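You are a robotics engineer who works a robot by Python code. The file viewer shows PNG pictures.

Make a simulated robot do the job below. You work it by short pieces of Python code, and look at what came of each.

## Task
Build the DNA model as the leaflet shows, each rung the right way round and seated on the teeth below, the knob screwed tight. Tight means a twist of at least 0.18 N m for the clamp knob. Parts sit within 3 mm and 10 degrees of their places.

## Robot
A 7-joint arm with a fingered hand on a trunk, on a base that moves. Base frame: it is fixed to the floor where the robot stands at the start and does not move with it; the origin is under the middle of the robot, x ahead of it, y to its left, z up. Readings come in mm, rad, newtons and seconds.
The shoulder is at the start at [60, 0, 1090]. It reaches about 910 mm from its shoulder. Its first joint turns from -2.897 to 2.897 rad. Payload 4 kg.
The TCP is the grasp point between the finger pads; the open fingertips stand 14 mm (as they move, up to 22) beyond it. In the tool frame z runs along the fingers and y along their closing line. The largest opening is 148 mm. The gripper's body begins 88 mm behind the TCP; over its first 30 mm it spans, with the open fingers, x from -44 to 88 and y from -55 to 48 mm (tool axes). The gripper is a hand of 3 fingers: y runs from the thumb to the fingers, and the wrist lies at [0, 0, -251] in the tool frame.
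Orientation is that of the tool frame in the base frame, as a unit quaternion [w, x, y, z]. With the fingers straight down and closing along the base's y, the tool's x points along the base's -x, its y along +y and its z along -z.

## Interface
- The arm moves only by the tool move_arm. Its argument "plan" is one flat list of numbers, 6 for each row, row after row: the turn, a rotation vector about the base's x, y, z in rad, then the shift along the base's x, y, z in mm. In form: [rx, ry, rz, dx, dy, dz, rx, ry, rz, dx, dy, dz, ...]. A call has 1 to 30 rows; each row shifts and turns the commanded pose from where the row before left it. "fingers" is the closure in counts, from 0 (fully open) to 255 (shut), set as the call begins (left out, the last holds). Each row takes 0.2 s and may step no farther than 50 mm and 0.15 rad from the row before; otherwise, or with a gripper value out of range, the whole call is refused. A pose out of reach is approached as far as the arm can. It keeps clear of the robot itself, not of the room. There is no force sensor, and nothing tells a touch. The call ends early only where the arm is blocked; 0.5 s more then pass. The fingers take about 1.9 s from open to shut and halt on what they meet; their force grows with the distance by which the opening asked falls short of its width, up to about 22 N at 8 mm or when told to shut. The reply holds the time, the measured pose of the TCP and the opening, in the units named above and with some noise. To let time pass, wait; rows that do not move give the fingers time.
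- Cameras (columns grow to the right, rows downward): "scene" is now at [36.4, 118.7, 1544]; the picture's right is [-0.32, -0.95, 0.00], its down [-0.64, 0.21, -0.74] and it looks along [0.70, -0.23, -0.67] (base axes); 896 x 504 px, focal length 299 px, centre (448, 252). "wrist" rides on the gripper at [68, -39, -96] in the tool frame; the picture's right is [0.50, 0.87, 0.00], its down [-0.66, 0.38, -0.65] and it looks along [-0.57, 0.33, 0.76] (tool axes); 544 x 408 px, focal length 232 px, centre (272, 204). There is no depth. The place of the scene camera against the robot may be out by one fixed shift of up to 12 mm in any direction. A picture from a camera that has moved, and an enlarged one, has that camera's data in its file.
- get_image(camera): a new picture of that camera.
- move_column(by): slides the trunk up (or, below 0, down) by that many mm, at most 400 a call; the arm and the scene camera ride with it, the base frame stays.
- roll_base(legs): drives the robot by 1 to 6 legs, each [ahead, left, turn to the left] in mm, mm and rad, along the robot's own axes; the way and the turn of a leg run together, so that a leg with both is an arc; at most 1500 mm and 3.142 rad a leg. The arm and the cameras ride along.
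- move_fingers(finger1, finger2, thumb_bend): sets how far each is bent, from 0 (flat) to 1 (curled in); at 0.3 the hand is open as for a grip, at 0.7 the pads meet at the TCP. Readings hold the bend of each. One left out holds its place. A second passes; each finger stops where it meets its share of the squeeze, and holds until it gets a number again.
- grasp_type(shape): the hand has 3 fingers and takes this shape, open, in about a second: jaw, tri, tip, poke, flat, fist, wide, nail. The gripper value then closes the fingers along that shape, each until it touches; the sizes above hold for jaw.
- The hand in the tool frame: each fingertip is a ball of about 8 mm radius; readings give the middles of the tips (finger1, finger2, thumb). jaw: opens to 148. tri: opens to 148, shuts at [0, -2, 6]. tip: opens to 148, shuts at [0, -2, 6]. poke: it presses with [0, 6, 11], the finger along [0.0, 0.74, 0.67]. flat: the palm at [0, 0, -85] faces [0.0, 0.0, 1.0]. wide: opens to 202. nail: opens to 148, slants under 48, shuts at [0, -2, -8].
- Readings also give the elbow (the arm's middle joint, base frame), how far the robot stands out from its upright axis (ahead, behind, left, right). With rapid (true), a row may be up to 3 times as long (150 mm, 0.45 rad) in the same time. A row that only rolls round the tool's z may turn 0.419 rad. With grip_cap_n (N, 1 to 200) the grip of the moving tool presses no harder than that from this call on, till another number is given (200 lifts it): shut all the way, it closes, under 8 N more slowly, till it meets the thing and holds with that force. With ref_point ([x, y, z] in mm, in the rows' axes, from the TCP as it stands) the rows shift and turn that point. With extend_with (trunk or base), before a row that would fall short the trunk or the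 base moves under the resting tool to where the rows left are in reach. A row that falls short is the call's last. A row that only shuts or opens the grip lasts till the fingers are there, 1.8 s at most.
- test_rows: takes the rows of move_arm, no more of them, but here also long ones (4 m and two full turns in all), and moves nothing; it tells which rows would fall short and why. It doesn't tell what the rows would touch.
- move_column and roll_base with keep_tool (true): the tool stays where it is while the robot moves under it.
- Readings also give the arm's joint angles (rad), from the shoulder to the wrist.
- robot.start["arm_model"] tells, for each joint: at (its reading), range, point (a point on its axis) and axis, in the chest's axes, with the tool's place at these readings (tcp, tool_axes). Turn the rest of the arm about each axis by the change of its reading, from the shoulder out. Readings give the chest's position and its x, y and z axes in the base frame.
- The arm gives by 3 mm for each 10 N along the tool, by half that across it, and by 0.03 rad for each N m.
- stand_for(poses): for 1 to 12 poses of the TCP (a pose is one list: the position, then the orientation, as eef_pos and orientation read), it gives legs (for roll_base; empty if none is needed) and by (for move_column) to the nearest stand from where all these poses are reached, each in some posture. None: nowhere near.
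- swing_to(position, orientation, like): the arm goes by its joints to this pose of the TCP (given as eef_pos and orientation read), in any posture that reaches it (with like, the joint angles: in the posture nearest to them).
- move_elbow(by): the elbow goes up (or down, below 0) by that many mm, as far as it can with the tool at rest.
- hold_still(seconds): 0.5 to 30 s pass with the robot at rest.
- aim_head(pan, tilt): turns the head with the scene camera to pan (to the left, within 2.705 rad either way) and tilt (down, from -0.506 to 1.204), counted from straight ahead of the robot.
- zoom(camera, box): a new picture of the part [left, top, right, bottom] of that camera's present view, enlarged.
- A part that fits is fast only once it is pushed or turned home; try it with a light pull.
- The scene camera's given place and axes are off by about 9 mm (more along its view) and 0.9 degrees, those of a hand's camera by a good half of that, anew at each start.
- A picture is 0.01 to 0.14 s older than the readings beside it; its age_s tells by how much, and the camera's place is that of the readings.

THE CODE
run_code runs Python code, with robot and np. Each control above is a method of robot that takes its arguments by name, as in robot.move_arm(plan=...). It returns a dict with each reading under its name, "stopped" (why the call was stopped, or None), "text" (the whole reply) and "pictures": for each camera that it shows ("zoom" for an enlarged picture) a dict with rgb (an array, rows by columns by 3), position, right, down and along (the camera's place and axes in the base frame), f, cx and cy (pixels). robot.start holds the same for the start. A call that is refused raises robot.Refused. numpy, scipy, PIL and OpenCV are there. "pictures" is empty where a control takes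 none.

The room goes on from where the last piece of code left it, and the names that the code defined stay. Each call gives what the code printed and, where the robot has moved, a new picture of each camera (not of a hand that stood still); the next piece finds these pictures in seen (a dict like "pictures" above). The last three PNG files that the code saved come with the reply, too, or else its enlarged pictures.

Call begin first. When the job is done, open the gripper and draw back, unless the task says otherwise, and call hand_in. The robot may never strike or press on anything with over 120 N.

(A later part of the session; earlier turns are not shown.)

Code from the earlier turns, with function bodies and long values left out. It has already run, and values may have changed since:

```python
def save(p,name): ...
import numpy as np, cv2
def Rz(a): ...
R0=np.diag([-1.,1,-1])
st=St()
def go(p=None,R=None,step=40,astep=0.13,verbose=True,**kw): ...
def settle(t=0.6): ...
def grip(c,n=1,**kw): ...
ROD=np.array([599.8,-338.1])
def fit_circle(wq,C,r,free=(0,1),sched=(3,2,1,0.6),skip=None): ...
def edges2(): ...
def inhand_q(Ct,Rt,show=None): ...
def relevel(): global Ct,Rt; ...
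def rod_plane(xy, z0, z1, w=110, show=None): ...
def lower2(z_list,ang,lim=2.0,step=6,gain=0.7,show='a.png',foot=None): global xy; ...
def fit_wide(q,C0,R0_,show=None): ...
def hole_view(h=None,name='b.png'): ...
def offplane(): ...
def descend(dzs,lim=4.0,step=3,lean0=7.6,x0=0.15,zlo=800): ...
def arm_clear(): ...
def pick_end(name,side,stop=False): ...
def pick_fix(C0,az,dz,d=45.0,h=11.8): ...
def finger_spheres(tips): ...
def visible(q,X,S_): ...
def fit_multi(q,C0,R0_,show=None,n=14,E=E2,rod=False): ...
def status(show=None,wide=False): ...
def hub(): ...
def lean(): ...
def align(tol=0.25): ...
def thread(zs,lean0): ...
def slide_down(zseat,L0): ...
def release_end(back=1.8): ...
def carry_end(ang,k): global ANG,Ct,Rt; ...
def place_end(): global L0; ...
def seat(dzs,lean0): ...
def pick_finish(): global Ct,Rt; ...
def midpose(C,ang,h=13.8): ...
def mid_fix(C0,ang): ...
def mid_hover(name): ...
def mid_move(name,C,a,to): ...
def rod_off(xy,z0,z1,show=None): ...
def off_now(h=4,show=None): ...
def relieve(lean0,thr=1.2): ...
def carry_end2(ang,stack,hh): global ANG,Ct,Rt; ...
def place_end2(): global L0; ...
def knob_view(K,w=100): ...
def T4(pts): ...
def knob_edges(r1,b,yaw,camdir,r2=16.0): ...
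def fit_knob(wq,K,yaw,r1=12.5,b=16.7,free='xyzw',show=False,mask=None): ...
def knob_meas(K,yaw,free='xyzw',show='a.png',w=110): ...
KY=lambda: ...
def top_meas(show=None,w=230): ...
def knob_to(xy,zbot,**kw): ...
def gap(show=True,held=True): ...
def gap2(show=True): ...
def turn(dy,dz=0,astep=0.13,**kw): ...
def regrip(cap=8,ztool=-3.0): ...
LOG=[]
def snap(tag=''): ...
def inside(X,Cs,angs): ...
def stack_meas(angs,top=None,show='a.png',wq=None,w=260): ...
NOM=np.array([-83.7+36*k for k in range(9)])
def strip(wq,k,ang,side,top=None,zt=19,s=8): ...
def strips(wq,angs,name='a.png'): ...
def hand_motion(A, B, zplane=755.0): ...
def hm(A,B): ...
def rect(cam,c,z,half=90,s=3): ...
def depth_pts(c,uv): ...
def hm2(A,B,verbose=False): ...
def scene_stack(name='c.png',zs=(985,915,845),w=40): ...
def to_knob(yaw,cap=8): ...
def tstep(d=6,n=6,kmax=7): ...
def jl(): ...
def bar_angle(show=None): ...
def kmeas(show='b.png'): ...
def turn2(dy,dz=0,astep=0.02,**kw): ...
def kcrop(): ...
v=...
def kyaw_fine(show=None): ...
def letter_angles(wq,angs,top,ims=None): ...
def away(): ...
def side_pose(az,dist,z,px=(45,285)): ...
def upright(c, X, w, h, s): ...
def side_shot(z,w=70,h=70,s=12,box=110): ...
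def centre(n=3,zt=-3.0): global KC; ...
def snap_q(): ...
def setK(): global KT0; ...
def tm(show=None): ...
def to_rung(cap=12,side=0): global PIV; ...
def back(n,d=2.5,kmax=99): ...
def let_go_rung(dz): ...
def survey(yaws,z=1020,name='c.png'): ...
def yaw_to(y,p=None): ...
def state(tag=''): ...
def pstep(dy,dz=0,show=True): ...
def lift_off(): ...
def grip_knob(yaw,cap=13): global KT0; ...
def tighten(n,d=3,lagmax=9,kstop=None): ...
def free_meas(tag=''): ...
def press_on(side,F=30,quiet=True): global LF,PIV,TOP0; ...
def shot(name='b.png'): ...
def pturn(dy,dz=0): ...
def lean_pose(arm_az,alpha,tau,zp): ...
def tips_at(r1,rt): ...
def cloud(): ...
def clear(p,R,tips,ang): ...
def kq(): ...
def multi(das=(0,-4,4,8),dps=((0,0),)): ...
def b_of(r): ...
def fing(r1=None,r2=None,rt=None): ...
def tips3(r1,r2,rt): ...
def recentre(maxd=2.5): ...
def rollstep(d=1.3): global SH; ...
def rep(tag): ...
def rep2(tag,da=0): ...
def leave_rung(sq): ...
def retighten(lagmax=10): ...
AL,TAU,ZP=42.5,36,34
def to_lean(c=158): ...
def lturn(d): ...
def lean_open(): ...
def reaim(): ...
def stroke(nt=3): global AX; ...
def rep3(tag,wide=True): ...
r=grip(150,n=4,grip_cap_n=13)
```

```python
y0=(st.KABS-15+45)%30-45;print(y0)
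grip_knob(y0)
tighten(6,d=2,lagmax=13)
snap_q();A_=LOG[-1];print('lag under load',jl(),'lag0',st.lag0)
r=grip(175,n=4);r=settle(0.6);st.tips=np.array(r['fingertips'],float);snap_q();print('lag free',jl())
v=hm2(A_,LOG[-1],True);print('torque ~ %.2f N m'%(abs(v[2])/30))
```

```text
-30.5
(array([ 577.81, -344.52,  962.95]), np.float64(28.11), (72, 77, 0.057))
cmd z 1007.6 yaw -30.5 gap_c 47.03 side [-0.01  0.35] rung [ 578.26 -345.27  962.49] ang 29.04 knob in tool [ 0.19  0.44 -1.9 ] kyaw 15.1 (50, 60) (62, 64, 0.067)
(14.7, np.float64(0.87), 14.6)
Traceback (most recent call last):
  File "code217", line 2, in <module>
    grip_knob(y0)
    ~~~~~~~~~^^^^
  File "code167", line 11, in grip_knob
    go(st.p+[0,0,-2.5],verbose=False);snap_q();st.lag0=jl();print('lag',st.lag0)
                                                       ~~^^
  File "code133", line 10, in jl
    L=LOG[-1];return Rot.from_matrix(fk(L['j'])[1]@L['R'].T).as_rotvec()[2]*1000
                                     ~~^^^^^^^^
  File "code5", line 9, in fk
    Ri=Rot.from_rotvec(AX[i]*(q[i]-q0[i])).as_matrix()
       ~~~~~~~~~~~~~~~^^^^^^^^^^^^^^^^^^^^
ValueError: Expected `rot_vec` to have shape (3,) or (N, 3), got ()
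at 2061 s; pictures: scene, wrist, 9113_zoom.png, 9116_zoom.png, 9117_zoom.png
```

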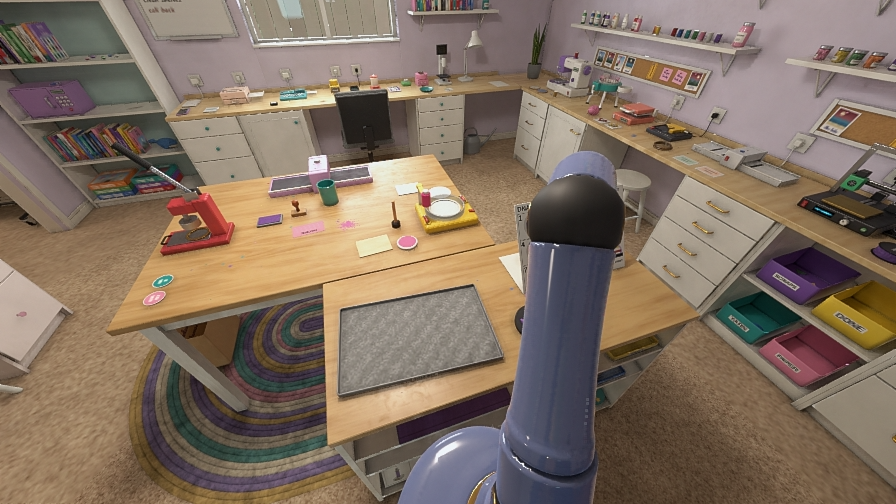

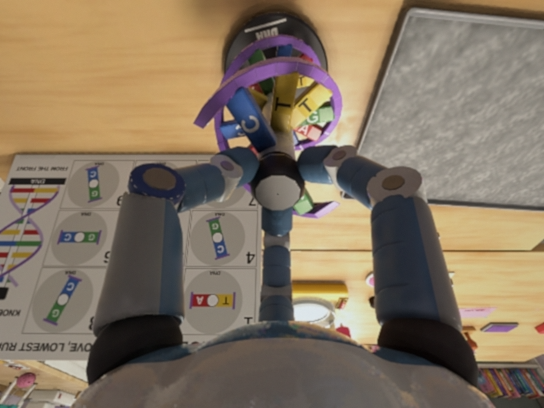

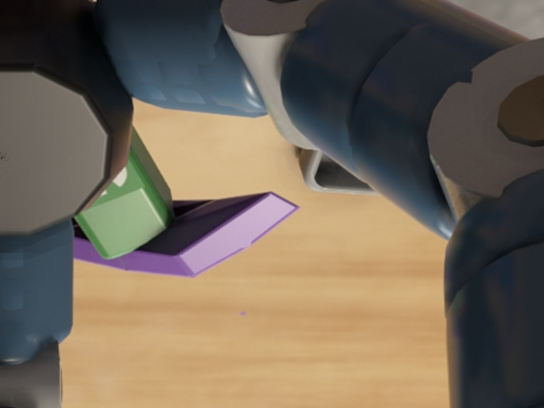

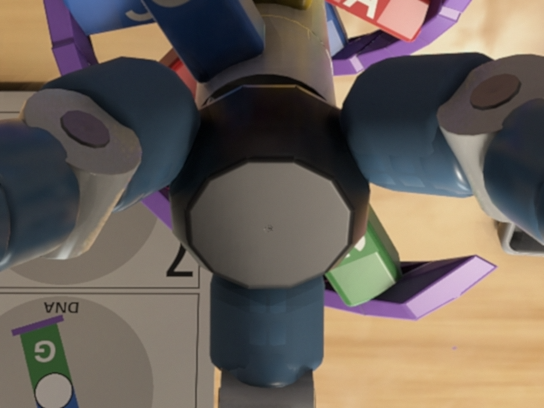

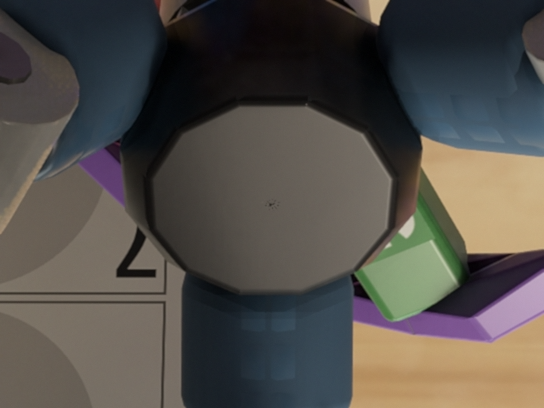

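```python
am=robot.start['arm_model']
AX=np.array(am['axis'],float);AX/=np.linalg.norm(AX,axis=1,keepdims=True)
st.lag0=jl();print('lag0',st.lag0)
tighten(6,d=2,lagmax=13)
snap_q();A_=LOG[-1];print('lag under load',jl())
r=grip(175,n=4);r=settle(0.6);st.tips=np.array(r['fingertips'],float);snap_q();print('lag free',jl())
v=hm2(A_,LOG[-1],True);print('torque ~ %.2f N m'%(abs(v[2])/30))
```

```text
lag0 -3.140833273721067
yaw -32.5 knob 14.4 (0.86) rung 28.8 diff -14.4 bar 11.88 lag -0.4 (60, 63, 0.067)
yaw -34.5 knob 14.0 (0.85) rung 28.3 diff -14.3 bar 11.43 lag 8.4 (58, 62, 0.067)
yaw -36.5 knob 14.1 (0.84) rung 28.3 diff -14.2 bar 11.58 lag 5.4 (58, 61, 0.059)
yaw -38.5 knob 13.8 (0.83) rung 28.0 diff -14.2 bar 11.29 lag 10.6 (57, 60, 0.075)
lag under load 10.828443122612807
lag free -0.7462697327107214
yaw -38.5->-38.5 n 396 turn mrad [  1.03   1.73 -11.1 ] shift [-0.13  0.04 -1.28] res 0.04
torque ~ 0.37 N m
at 2078 s; pictures: scene, wrist, b.png
```

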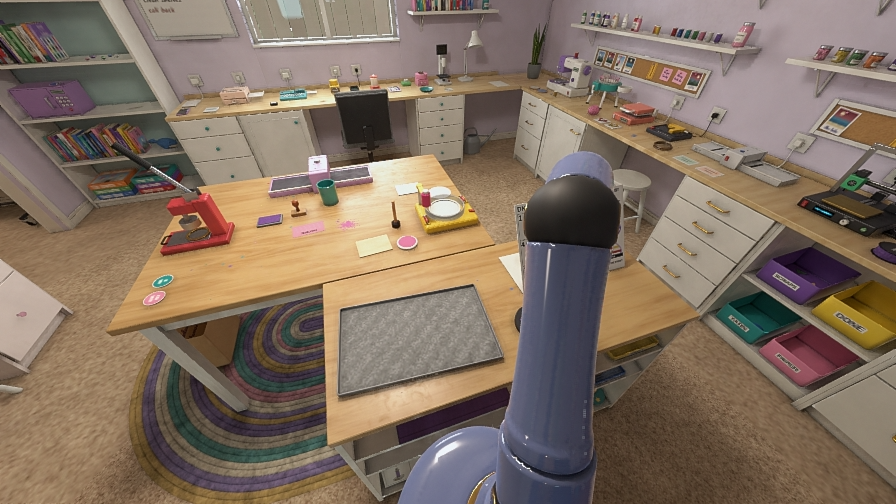

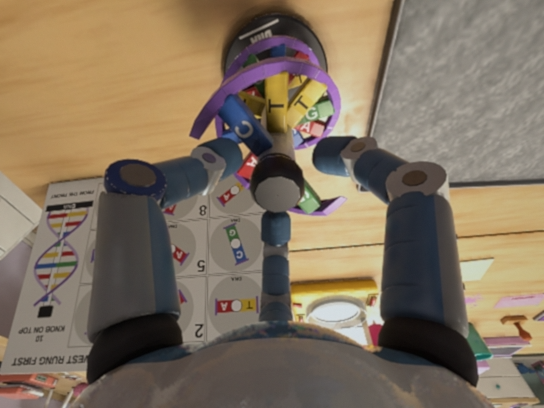

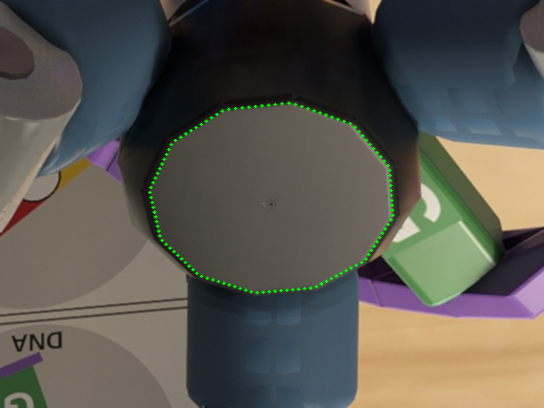

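```python
go(st.p+[0,0,28],step=8,verbose=False);st.tips=np.array(st.last['fingertips'],float)
free_meas('mid')
y0=(st.KABS-15+45)%30-45;print(y0)
grip_knob(y0,cap=17)
tighten(6,d=2,lagmax=15-st.lag0)
snap_q();A_=LOG[-1];print('lag under load',jl())
r=grip(175,n=4);r=settle(0.6);st.tips=np.array(r['fingertips'],float);snap_q();print('lag free',jl())
v=hm2(A_,LOG[-1],True);print('torque ~ %.2f N m'%(abs(v[2])/30))
go(st.p+[0,0,28],step=8,verbose=False);r=grip(150,n=2);st.tips=np.array(st.last['fingertips'],float)
free_meas('final')
```

```text
mid FREE knob 14.4 (0.85) rung 28.6 diff -14.2 (69, 87, 0.09) top [ 578.5 -345.3  963.1] bar None
-30.6
(array([ 578.17, -345.55,  963.18]), np.float64(28.75), (73, 88, 0.095))
cmd z 1009.2 yaw -30.6 gap_c 46.85 side [-0.01  0.38] rung [ 579.   -345.    963.37] ang 28.74 knob in tool [-0.23  1.81 -1.04] kyaw 15.1 (53, 58) (66, 69, 0.092)
(14.5, np.float64(0.88), 14.4)
lag -2.078074561482833
yaw -32.6 knob 14.2 (0.86) rung 28.4 diff -14.2 bar 11.62 lag 4.7 (57, 60, 0.058)
yaw -34.6 knob 14.1 (0.85) rung 28.2 diff -14.1 bar 11.42 lag 6.2 (63, 70, 0.052)
yaw -36.6 knob 13.7 (0.84) rung 28.4 diff -14.7 bar 11.2 lag 8.0 (66, 73, 0.105)
yaw -38.6 knob 13.0 (0.83) rung 27.3 diff -14.3 bar 10.58 lag 10.1 (65, 70, 0.076)
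yaw -40.6 knob 10.8 (0.81) rung 25.1 diff -14.3 bar 8.19 lag 14.0 (65, 69, 0.08)
yaw -42.6 knob 9.5 (0.80) rung 23.9 diff -14.4 bar 7.1 lag 15.4 (66, 74, 0.069)
lag under load 15.432455997877994
lag free -0.21690323564633904
yaw -42.6->-42.6 n 386 turn mrad [  2.9   -0.5  -13.12] shift [-0.6   0.38 -1.31] res 0.037
torque ~ 0.44 N m
final FREE knob 10.3 (0.84) rung 24.7 diff -14.4 (81, 93, 0.089) top [ 577.1 -347.1  962.8] bar None
at 2112 s; pictures: scene, wrist, b.png, a.png
```

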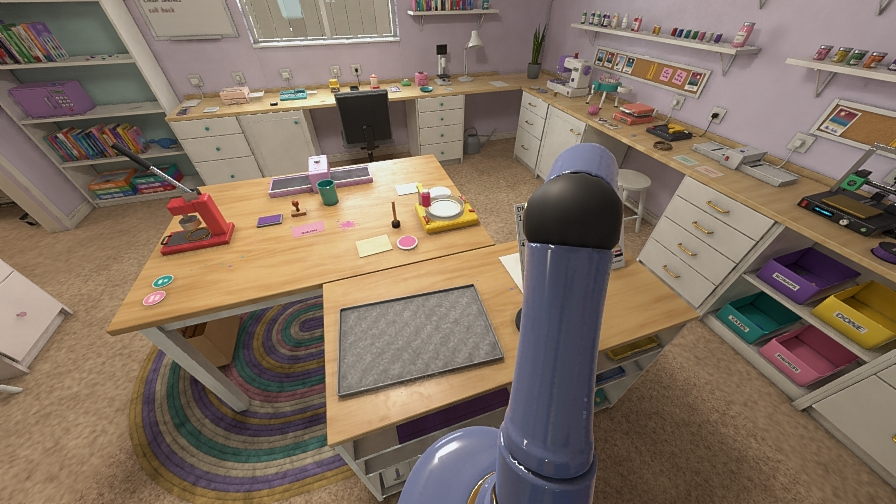

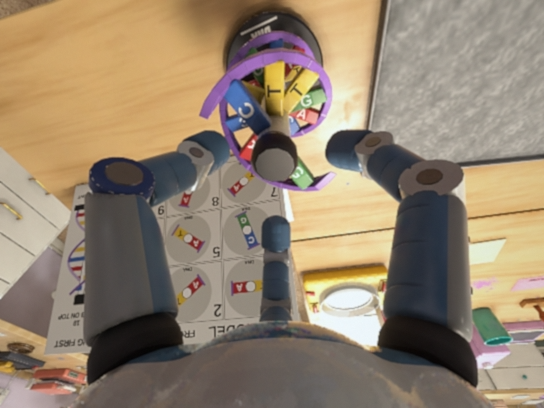

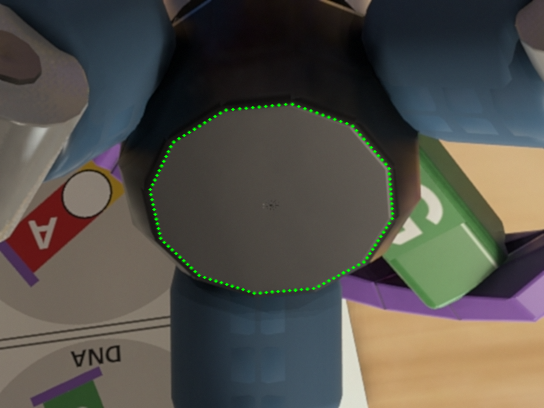

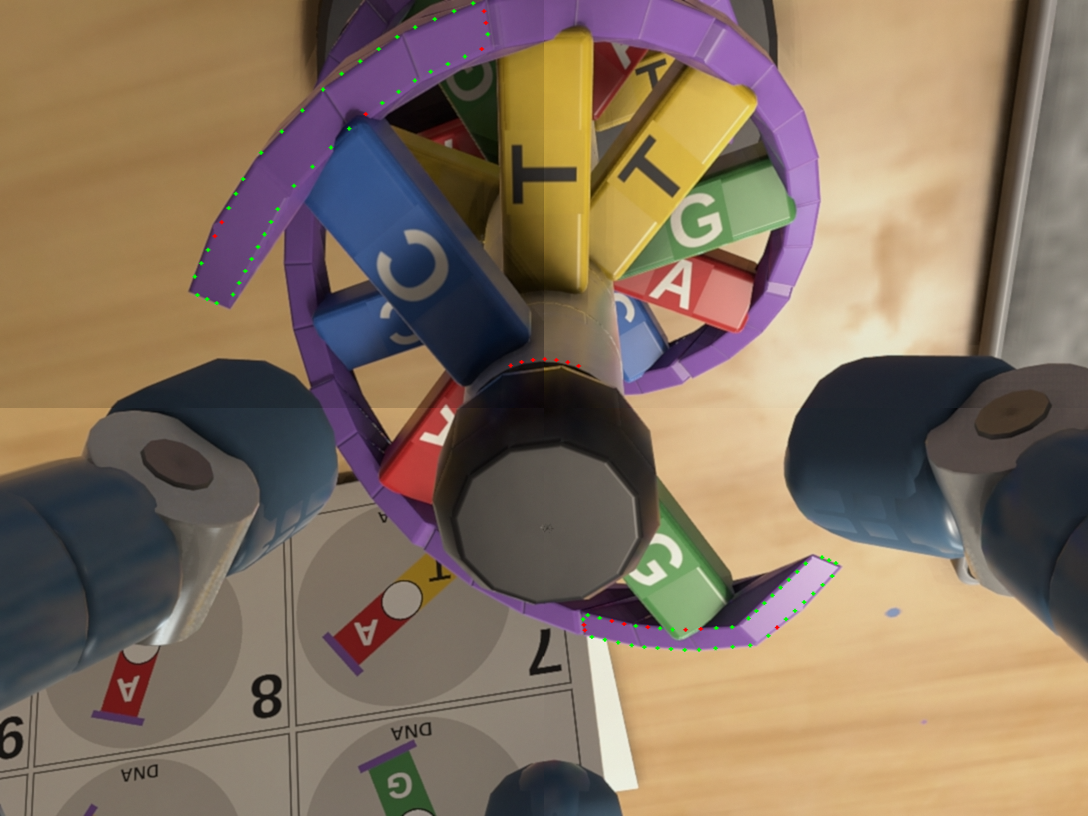

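```python
st.bar=7.7
print(st.angs-NOM)
survey([-40,0,-90,-150,-210,-270],z=1030)
```

```text
[-1.957 -0.914  7.265  9.837 11.909 13.654 12.513 12.771 14.022]
yaw -40 top (array([ 577.  , -346.72,  963.15]), np.float64(24.61), (76, 92, 0.087)) bar None
yaw 0 top (array([ 575.89, -347.2 ,  962.74]), np.float64(24.02), (75, 81, 0.091)) bar None
yaw -90 top (array([ 576.42, -347.77,  963.24]), np.float64(24.55), (69, 85, 0.116)) bar None
yaw -150 top (array([ 577.43, -347.79,  963.39]), np.float64(24.5), (69, 74, 0.087)) bar None
yaw -210 top (array([ 576.76, -348.57,  961.6 ]), np.float64(24.85), (67, 81, 0.068)) bar None
yaw -270 top (array([ 576.56, -348.29,  963.63]), np.float64(24.66), (73, 79, 0.06)) bar None
1 [-2.6] -> -2.6
2 [] 
3 [] 
4 [-3.9 -4.8] -> -4.3
5 [-2.7 -3.9 -2.3] -> -2.7
6 [-2.2 -3.4 -4.7 -1. ] -> -2.8
7 [-4.  -3.6 -5.1 -5.5 -6.3 -6.3 -2.2 -3.8] -> -4.5
8 [-3.1 -1.9 -4.6 -4.6 -1.7 -3.3] -> -3.2
9 [-3.2 -1.8 -4.2 -0.2 -1.3 -2.7 -0.4 -4.1] -> -2.2
at 2128 s; pictures: scene, wrist, c.png
```

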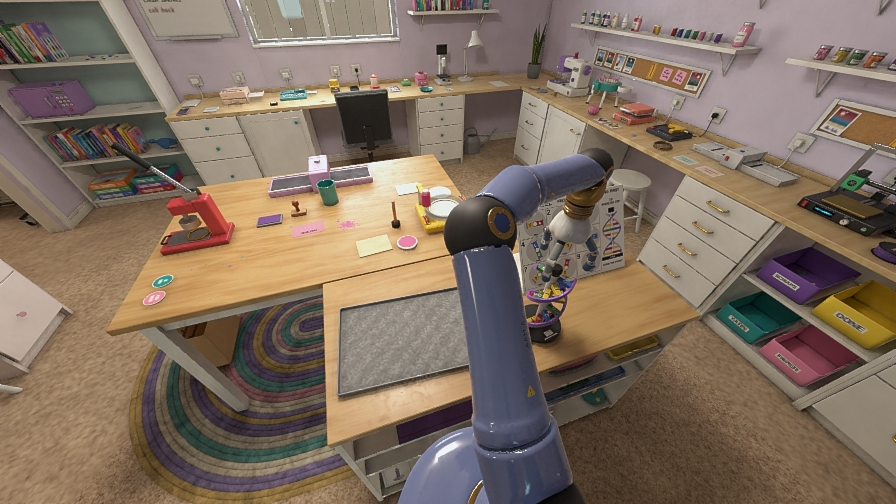

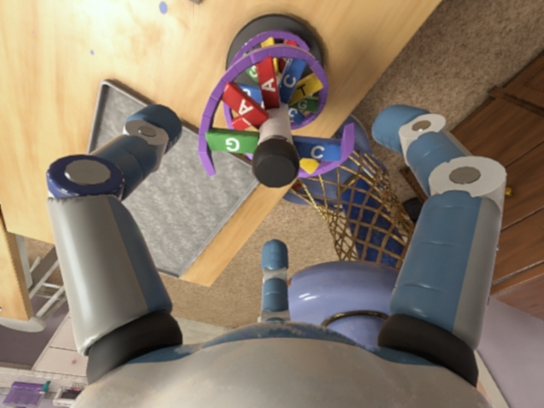

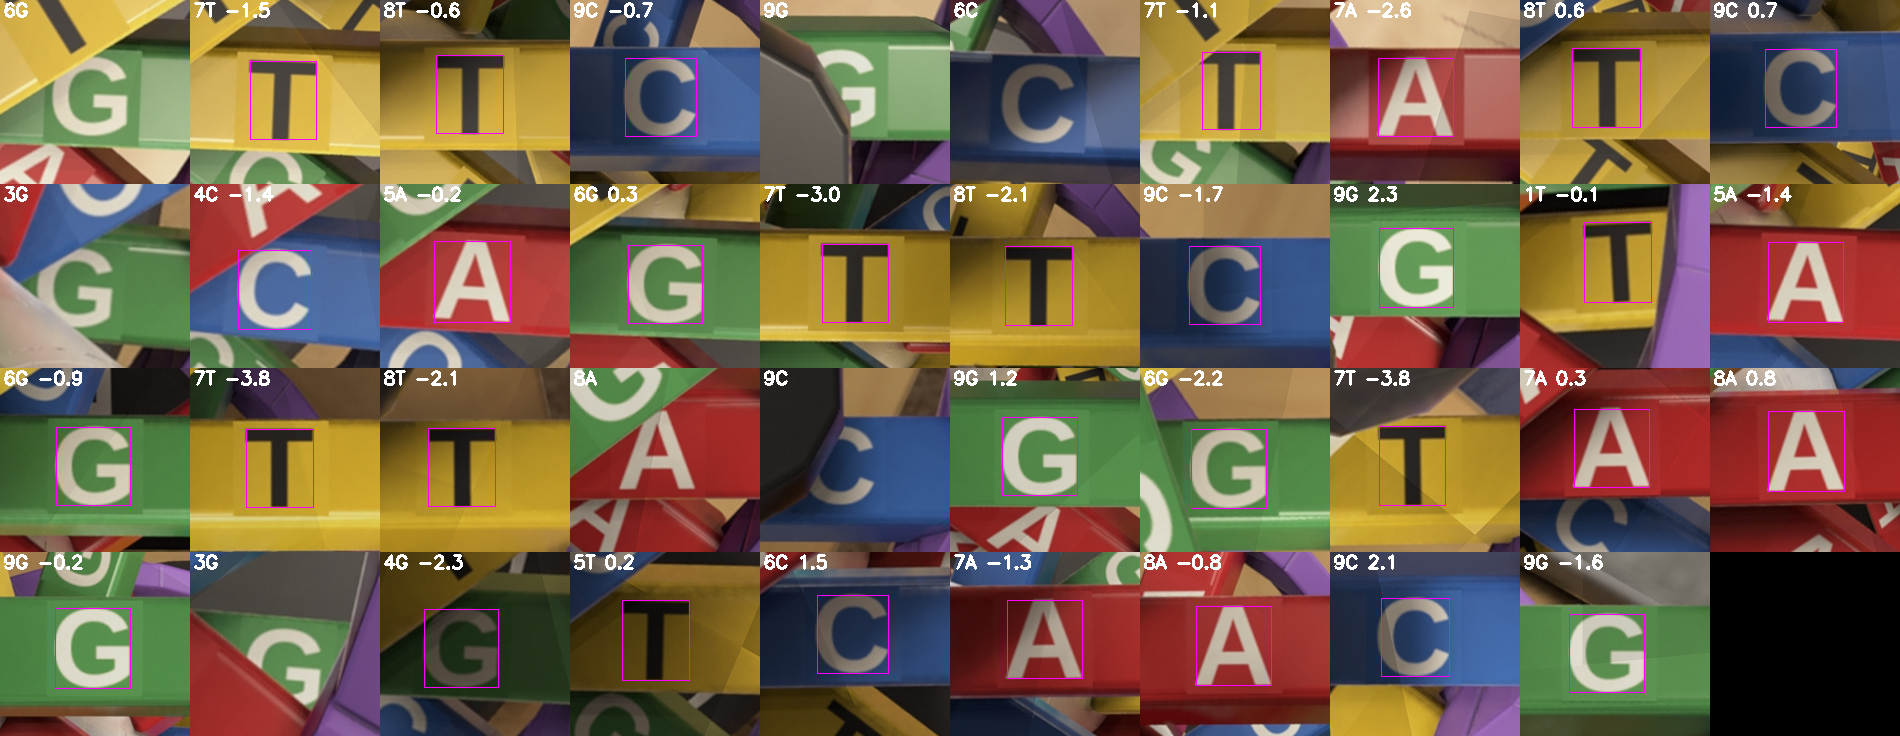

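```python
go(np.r_[st.p[:2],1090],step=15,verbose=False)
yaw_to(-120.)
print(st.p,st.yaw)
```

```text
[ 576.756 -348.569 1090.   ] -120.0
at 2134 s; pictures: scene, wrist
```

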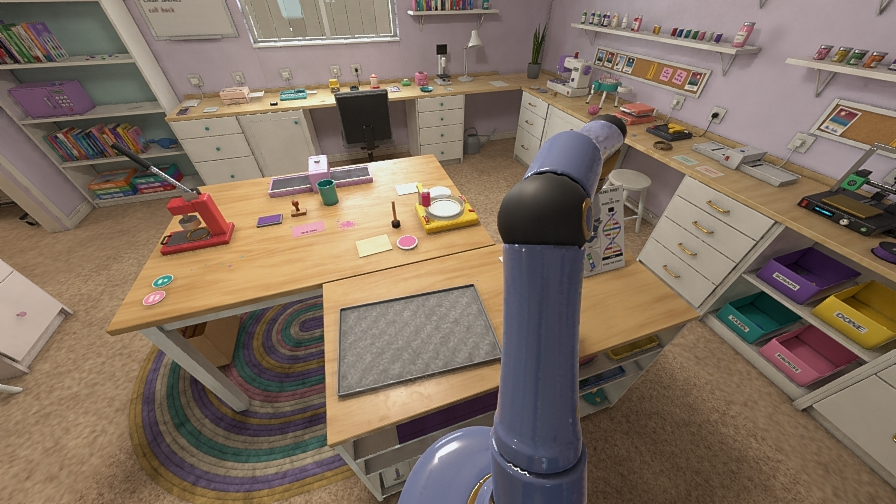

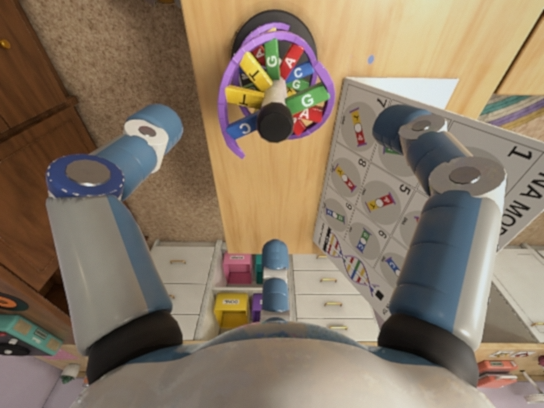

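```python
away()
r=grip(0,n=3)
z1=robot.zoom(camera='scene',box=[480,245,620,350])['pictures']['zoom'];save(z1,'a.png')
z2=robot.zoom(camera='scene',box=[490,175,650,285])['pictures']['zoom'];save(z2,'b.png')
print('ROD',ROD,'now',st.top)
ROD0=np.array(ROD).copy();ROD=st.top[:2].copy();scene_stack()
```

```text
ROD [ 599.8 -338.1] now [ 576.559 -348.288  963.634]
at 2142 s; pictures: scene, wrist, a.png, b.png, c.png
```

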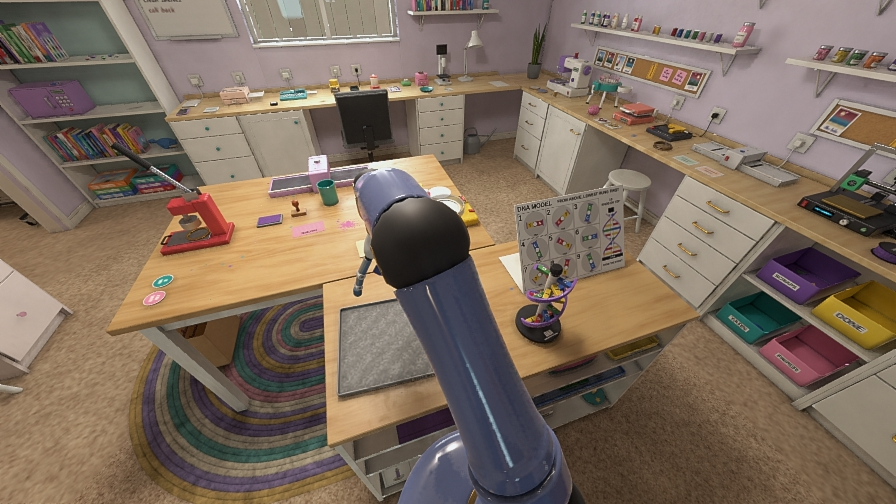

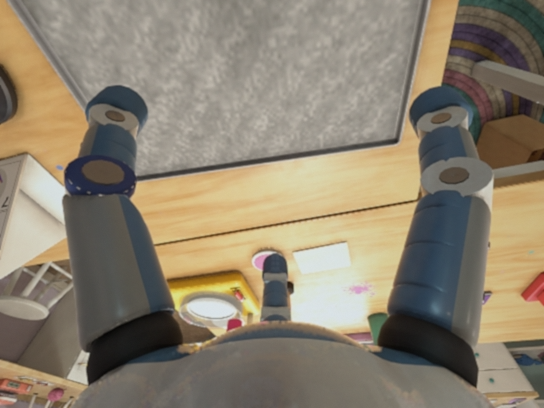

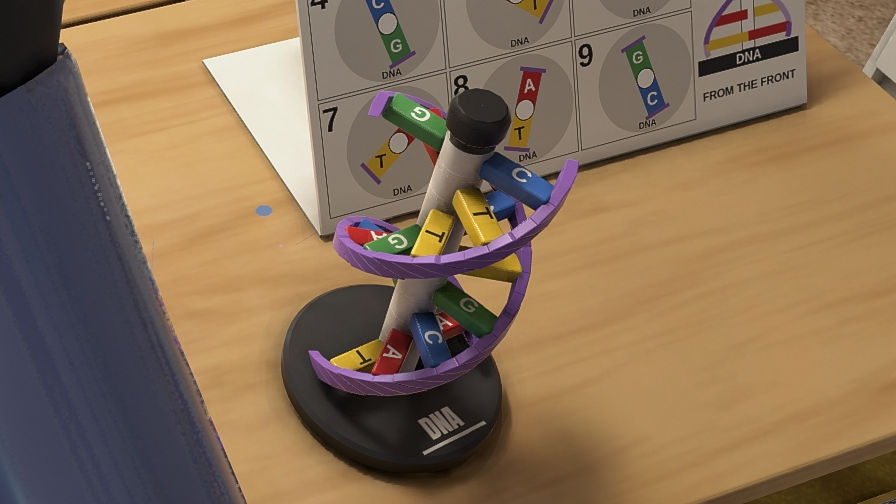

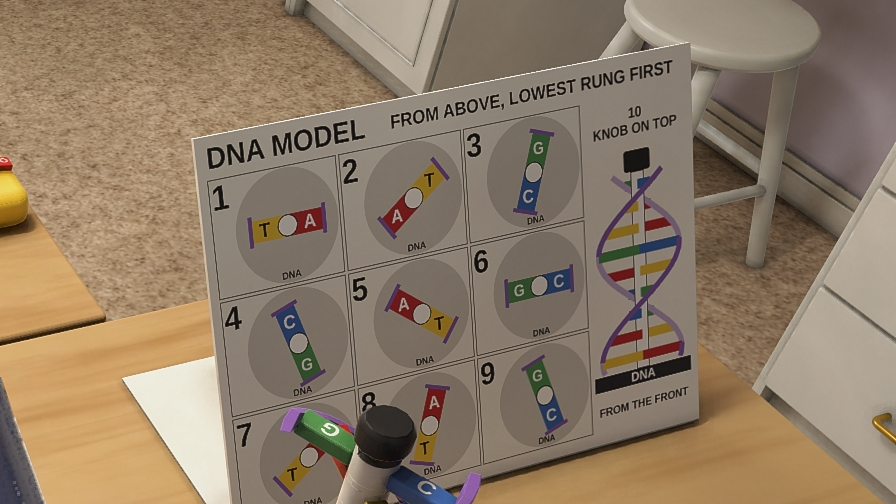

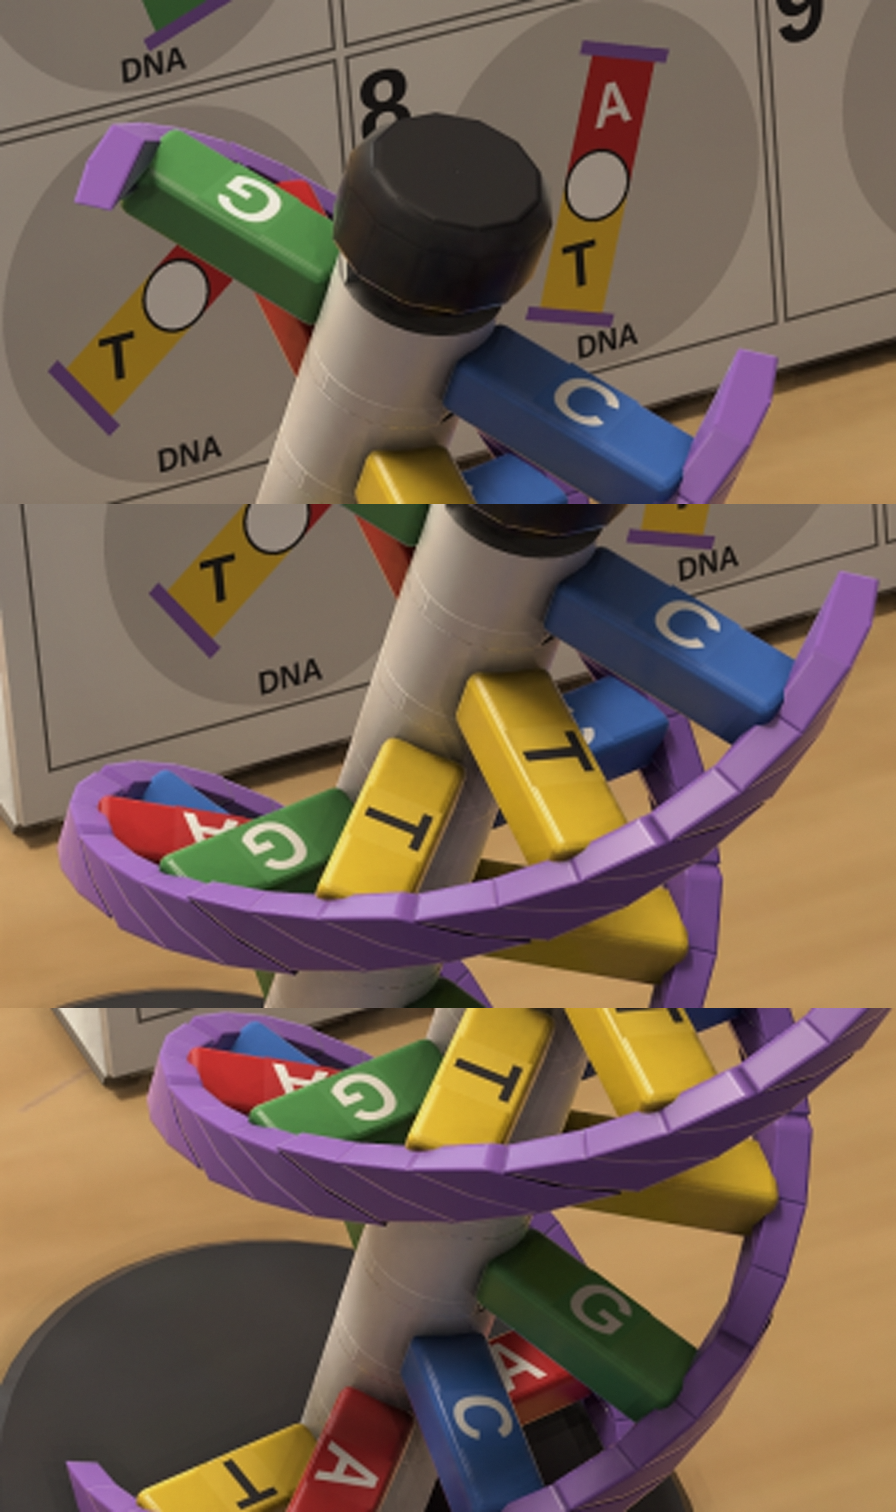

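Request:
hand_in()

```text
Handed in.
```

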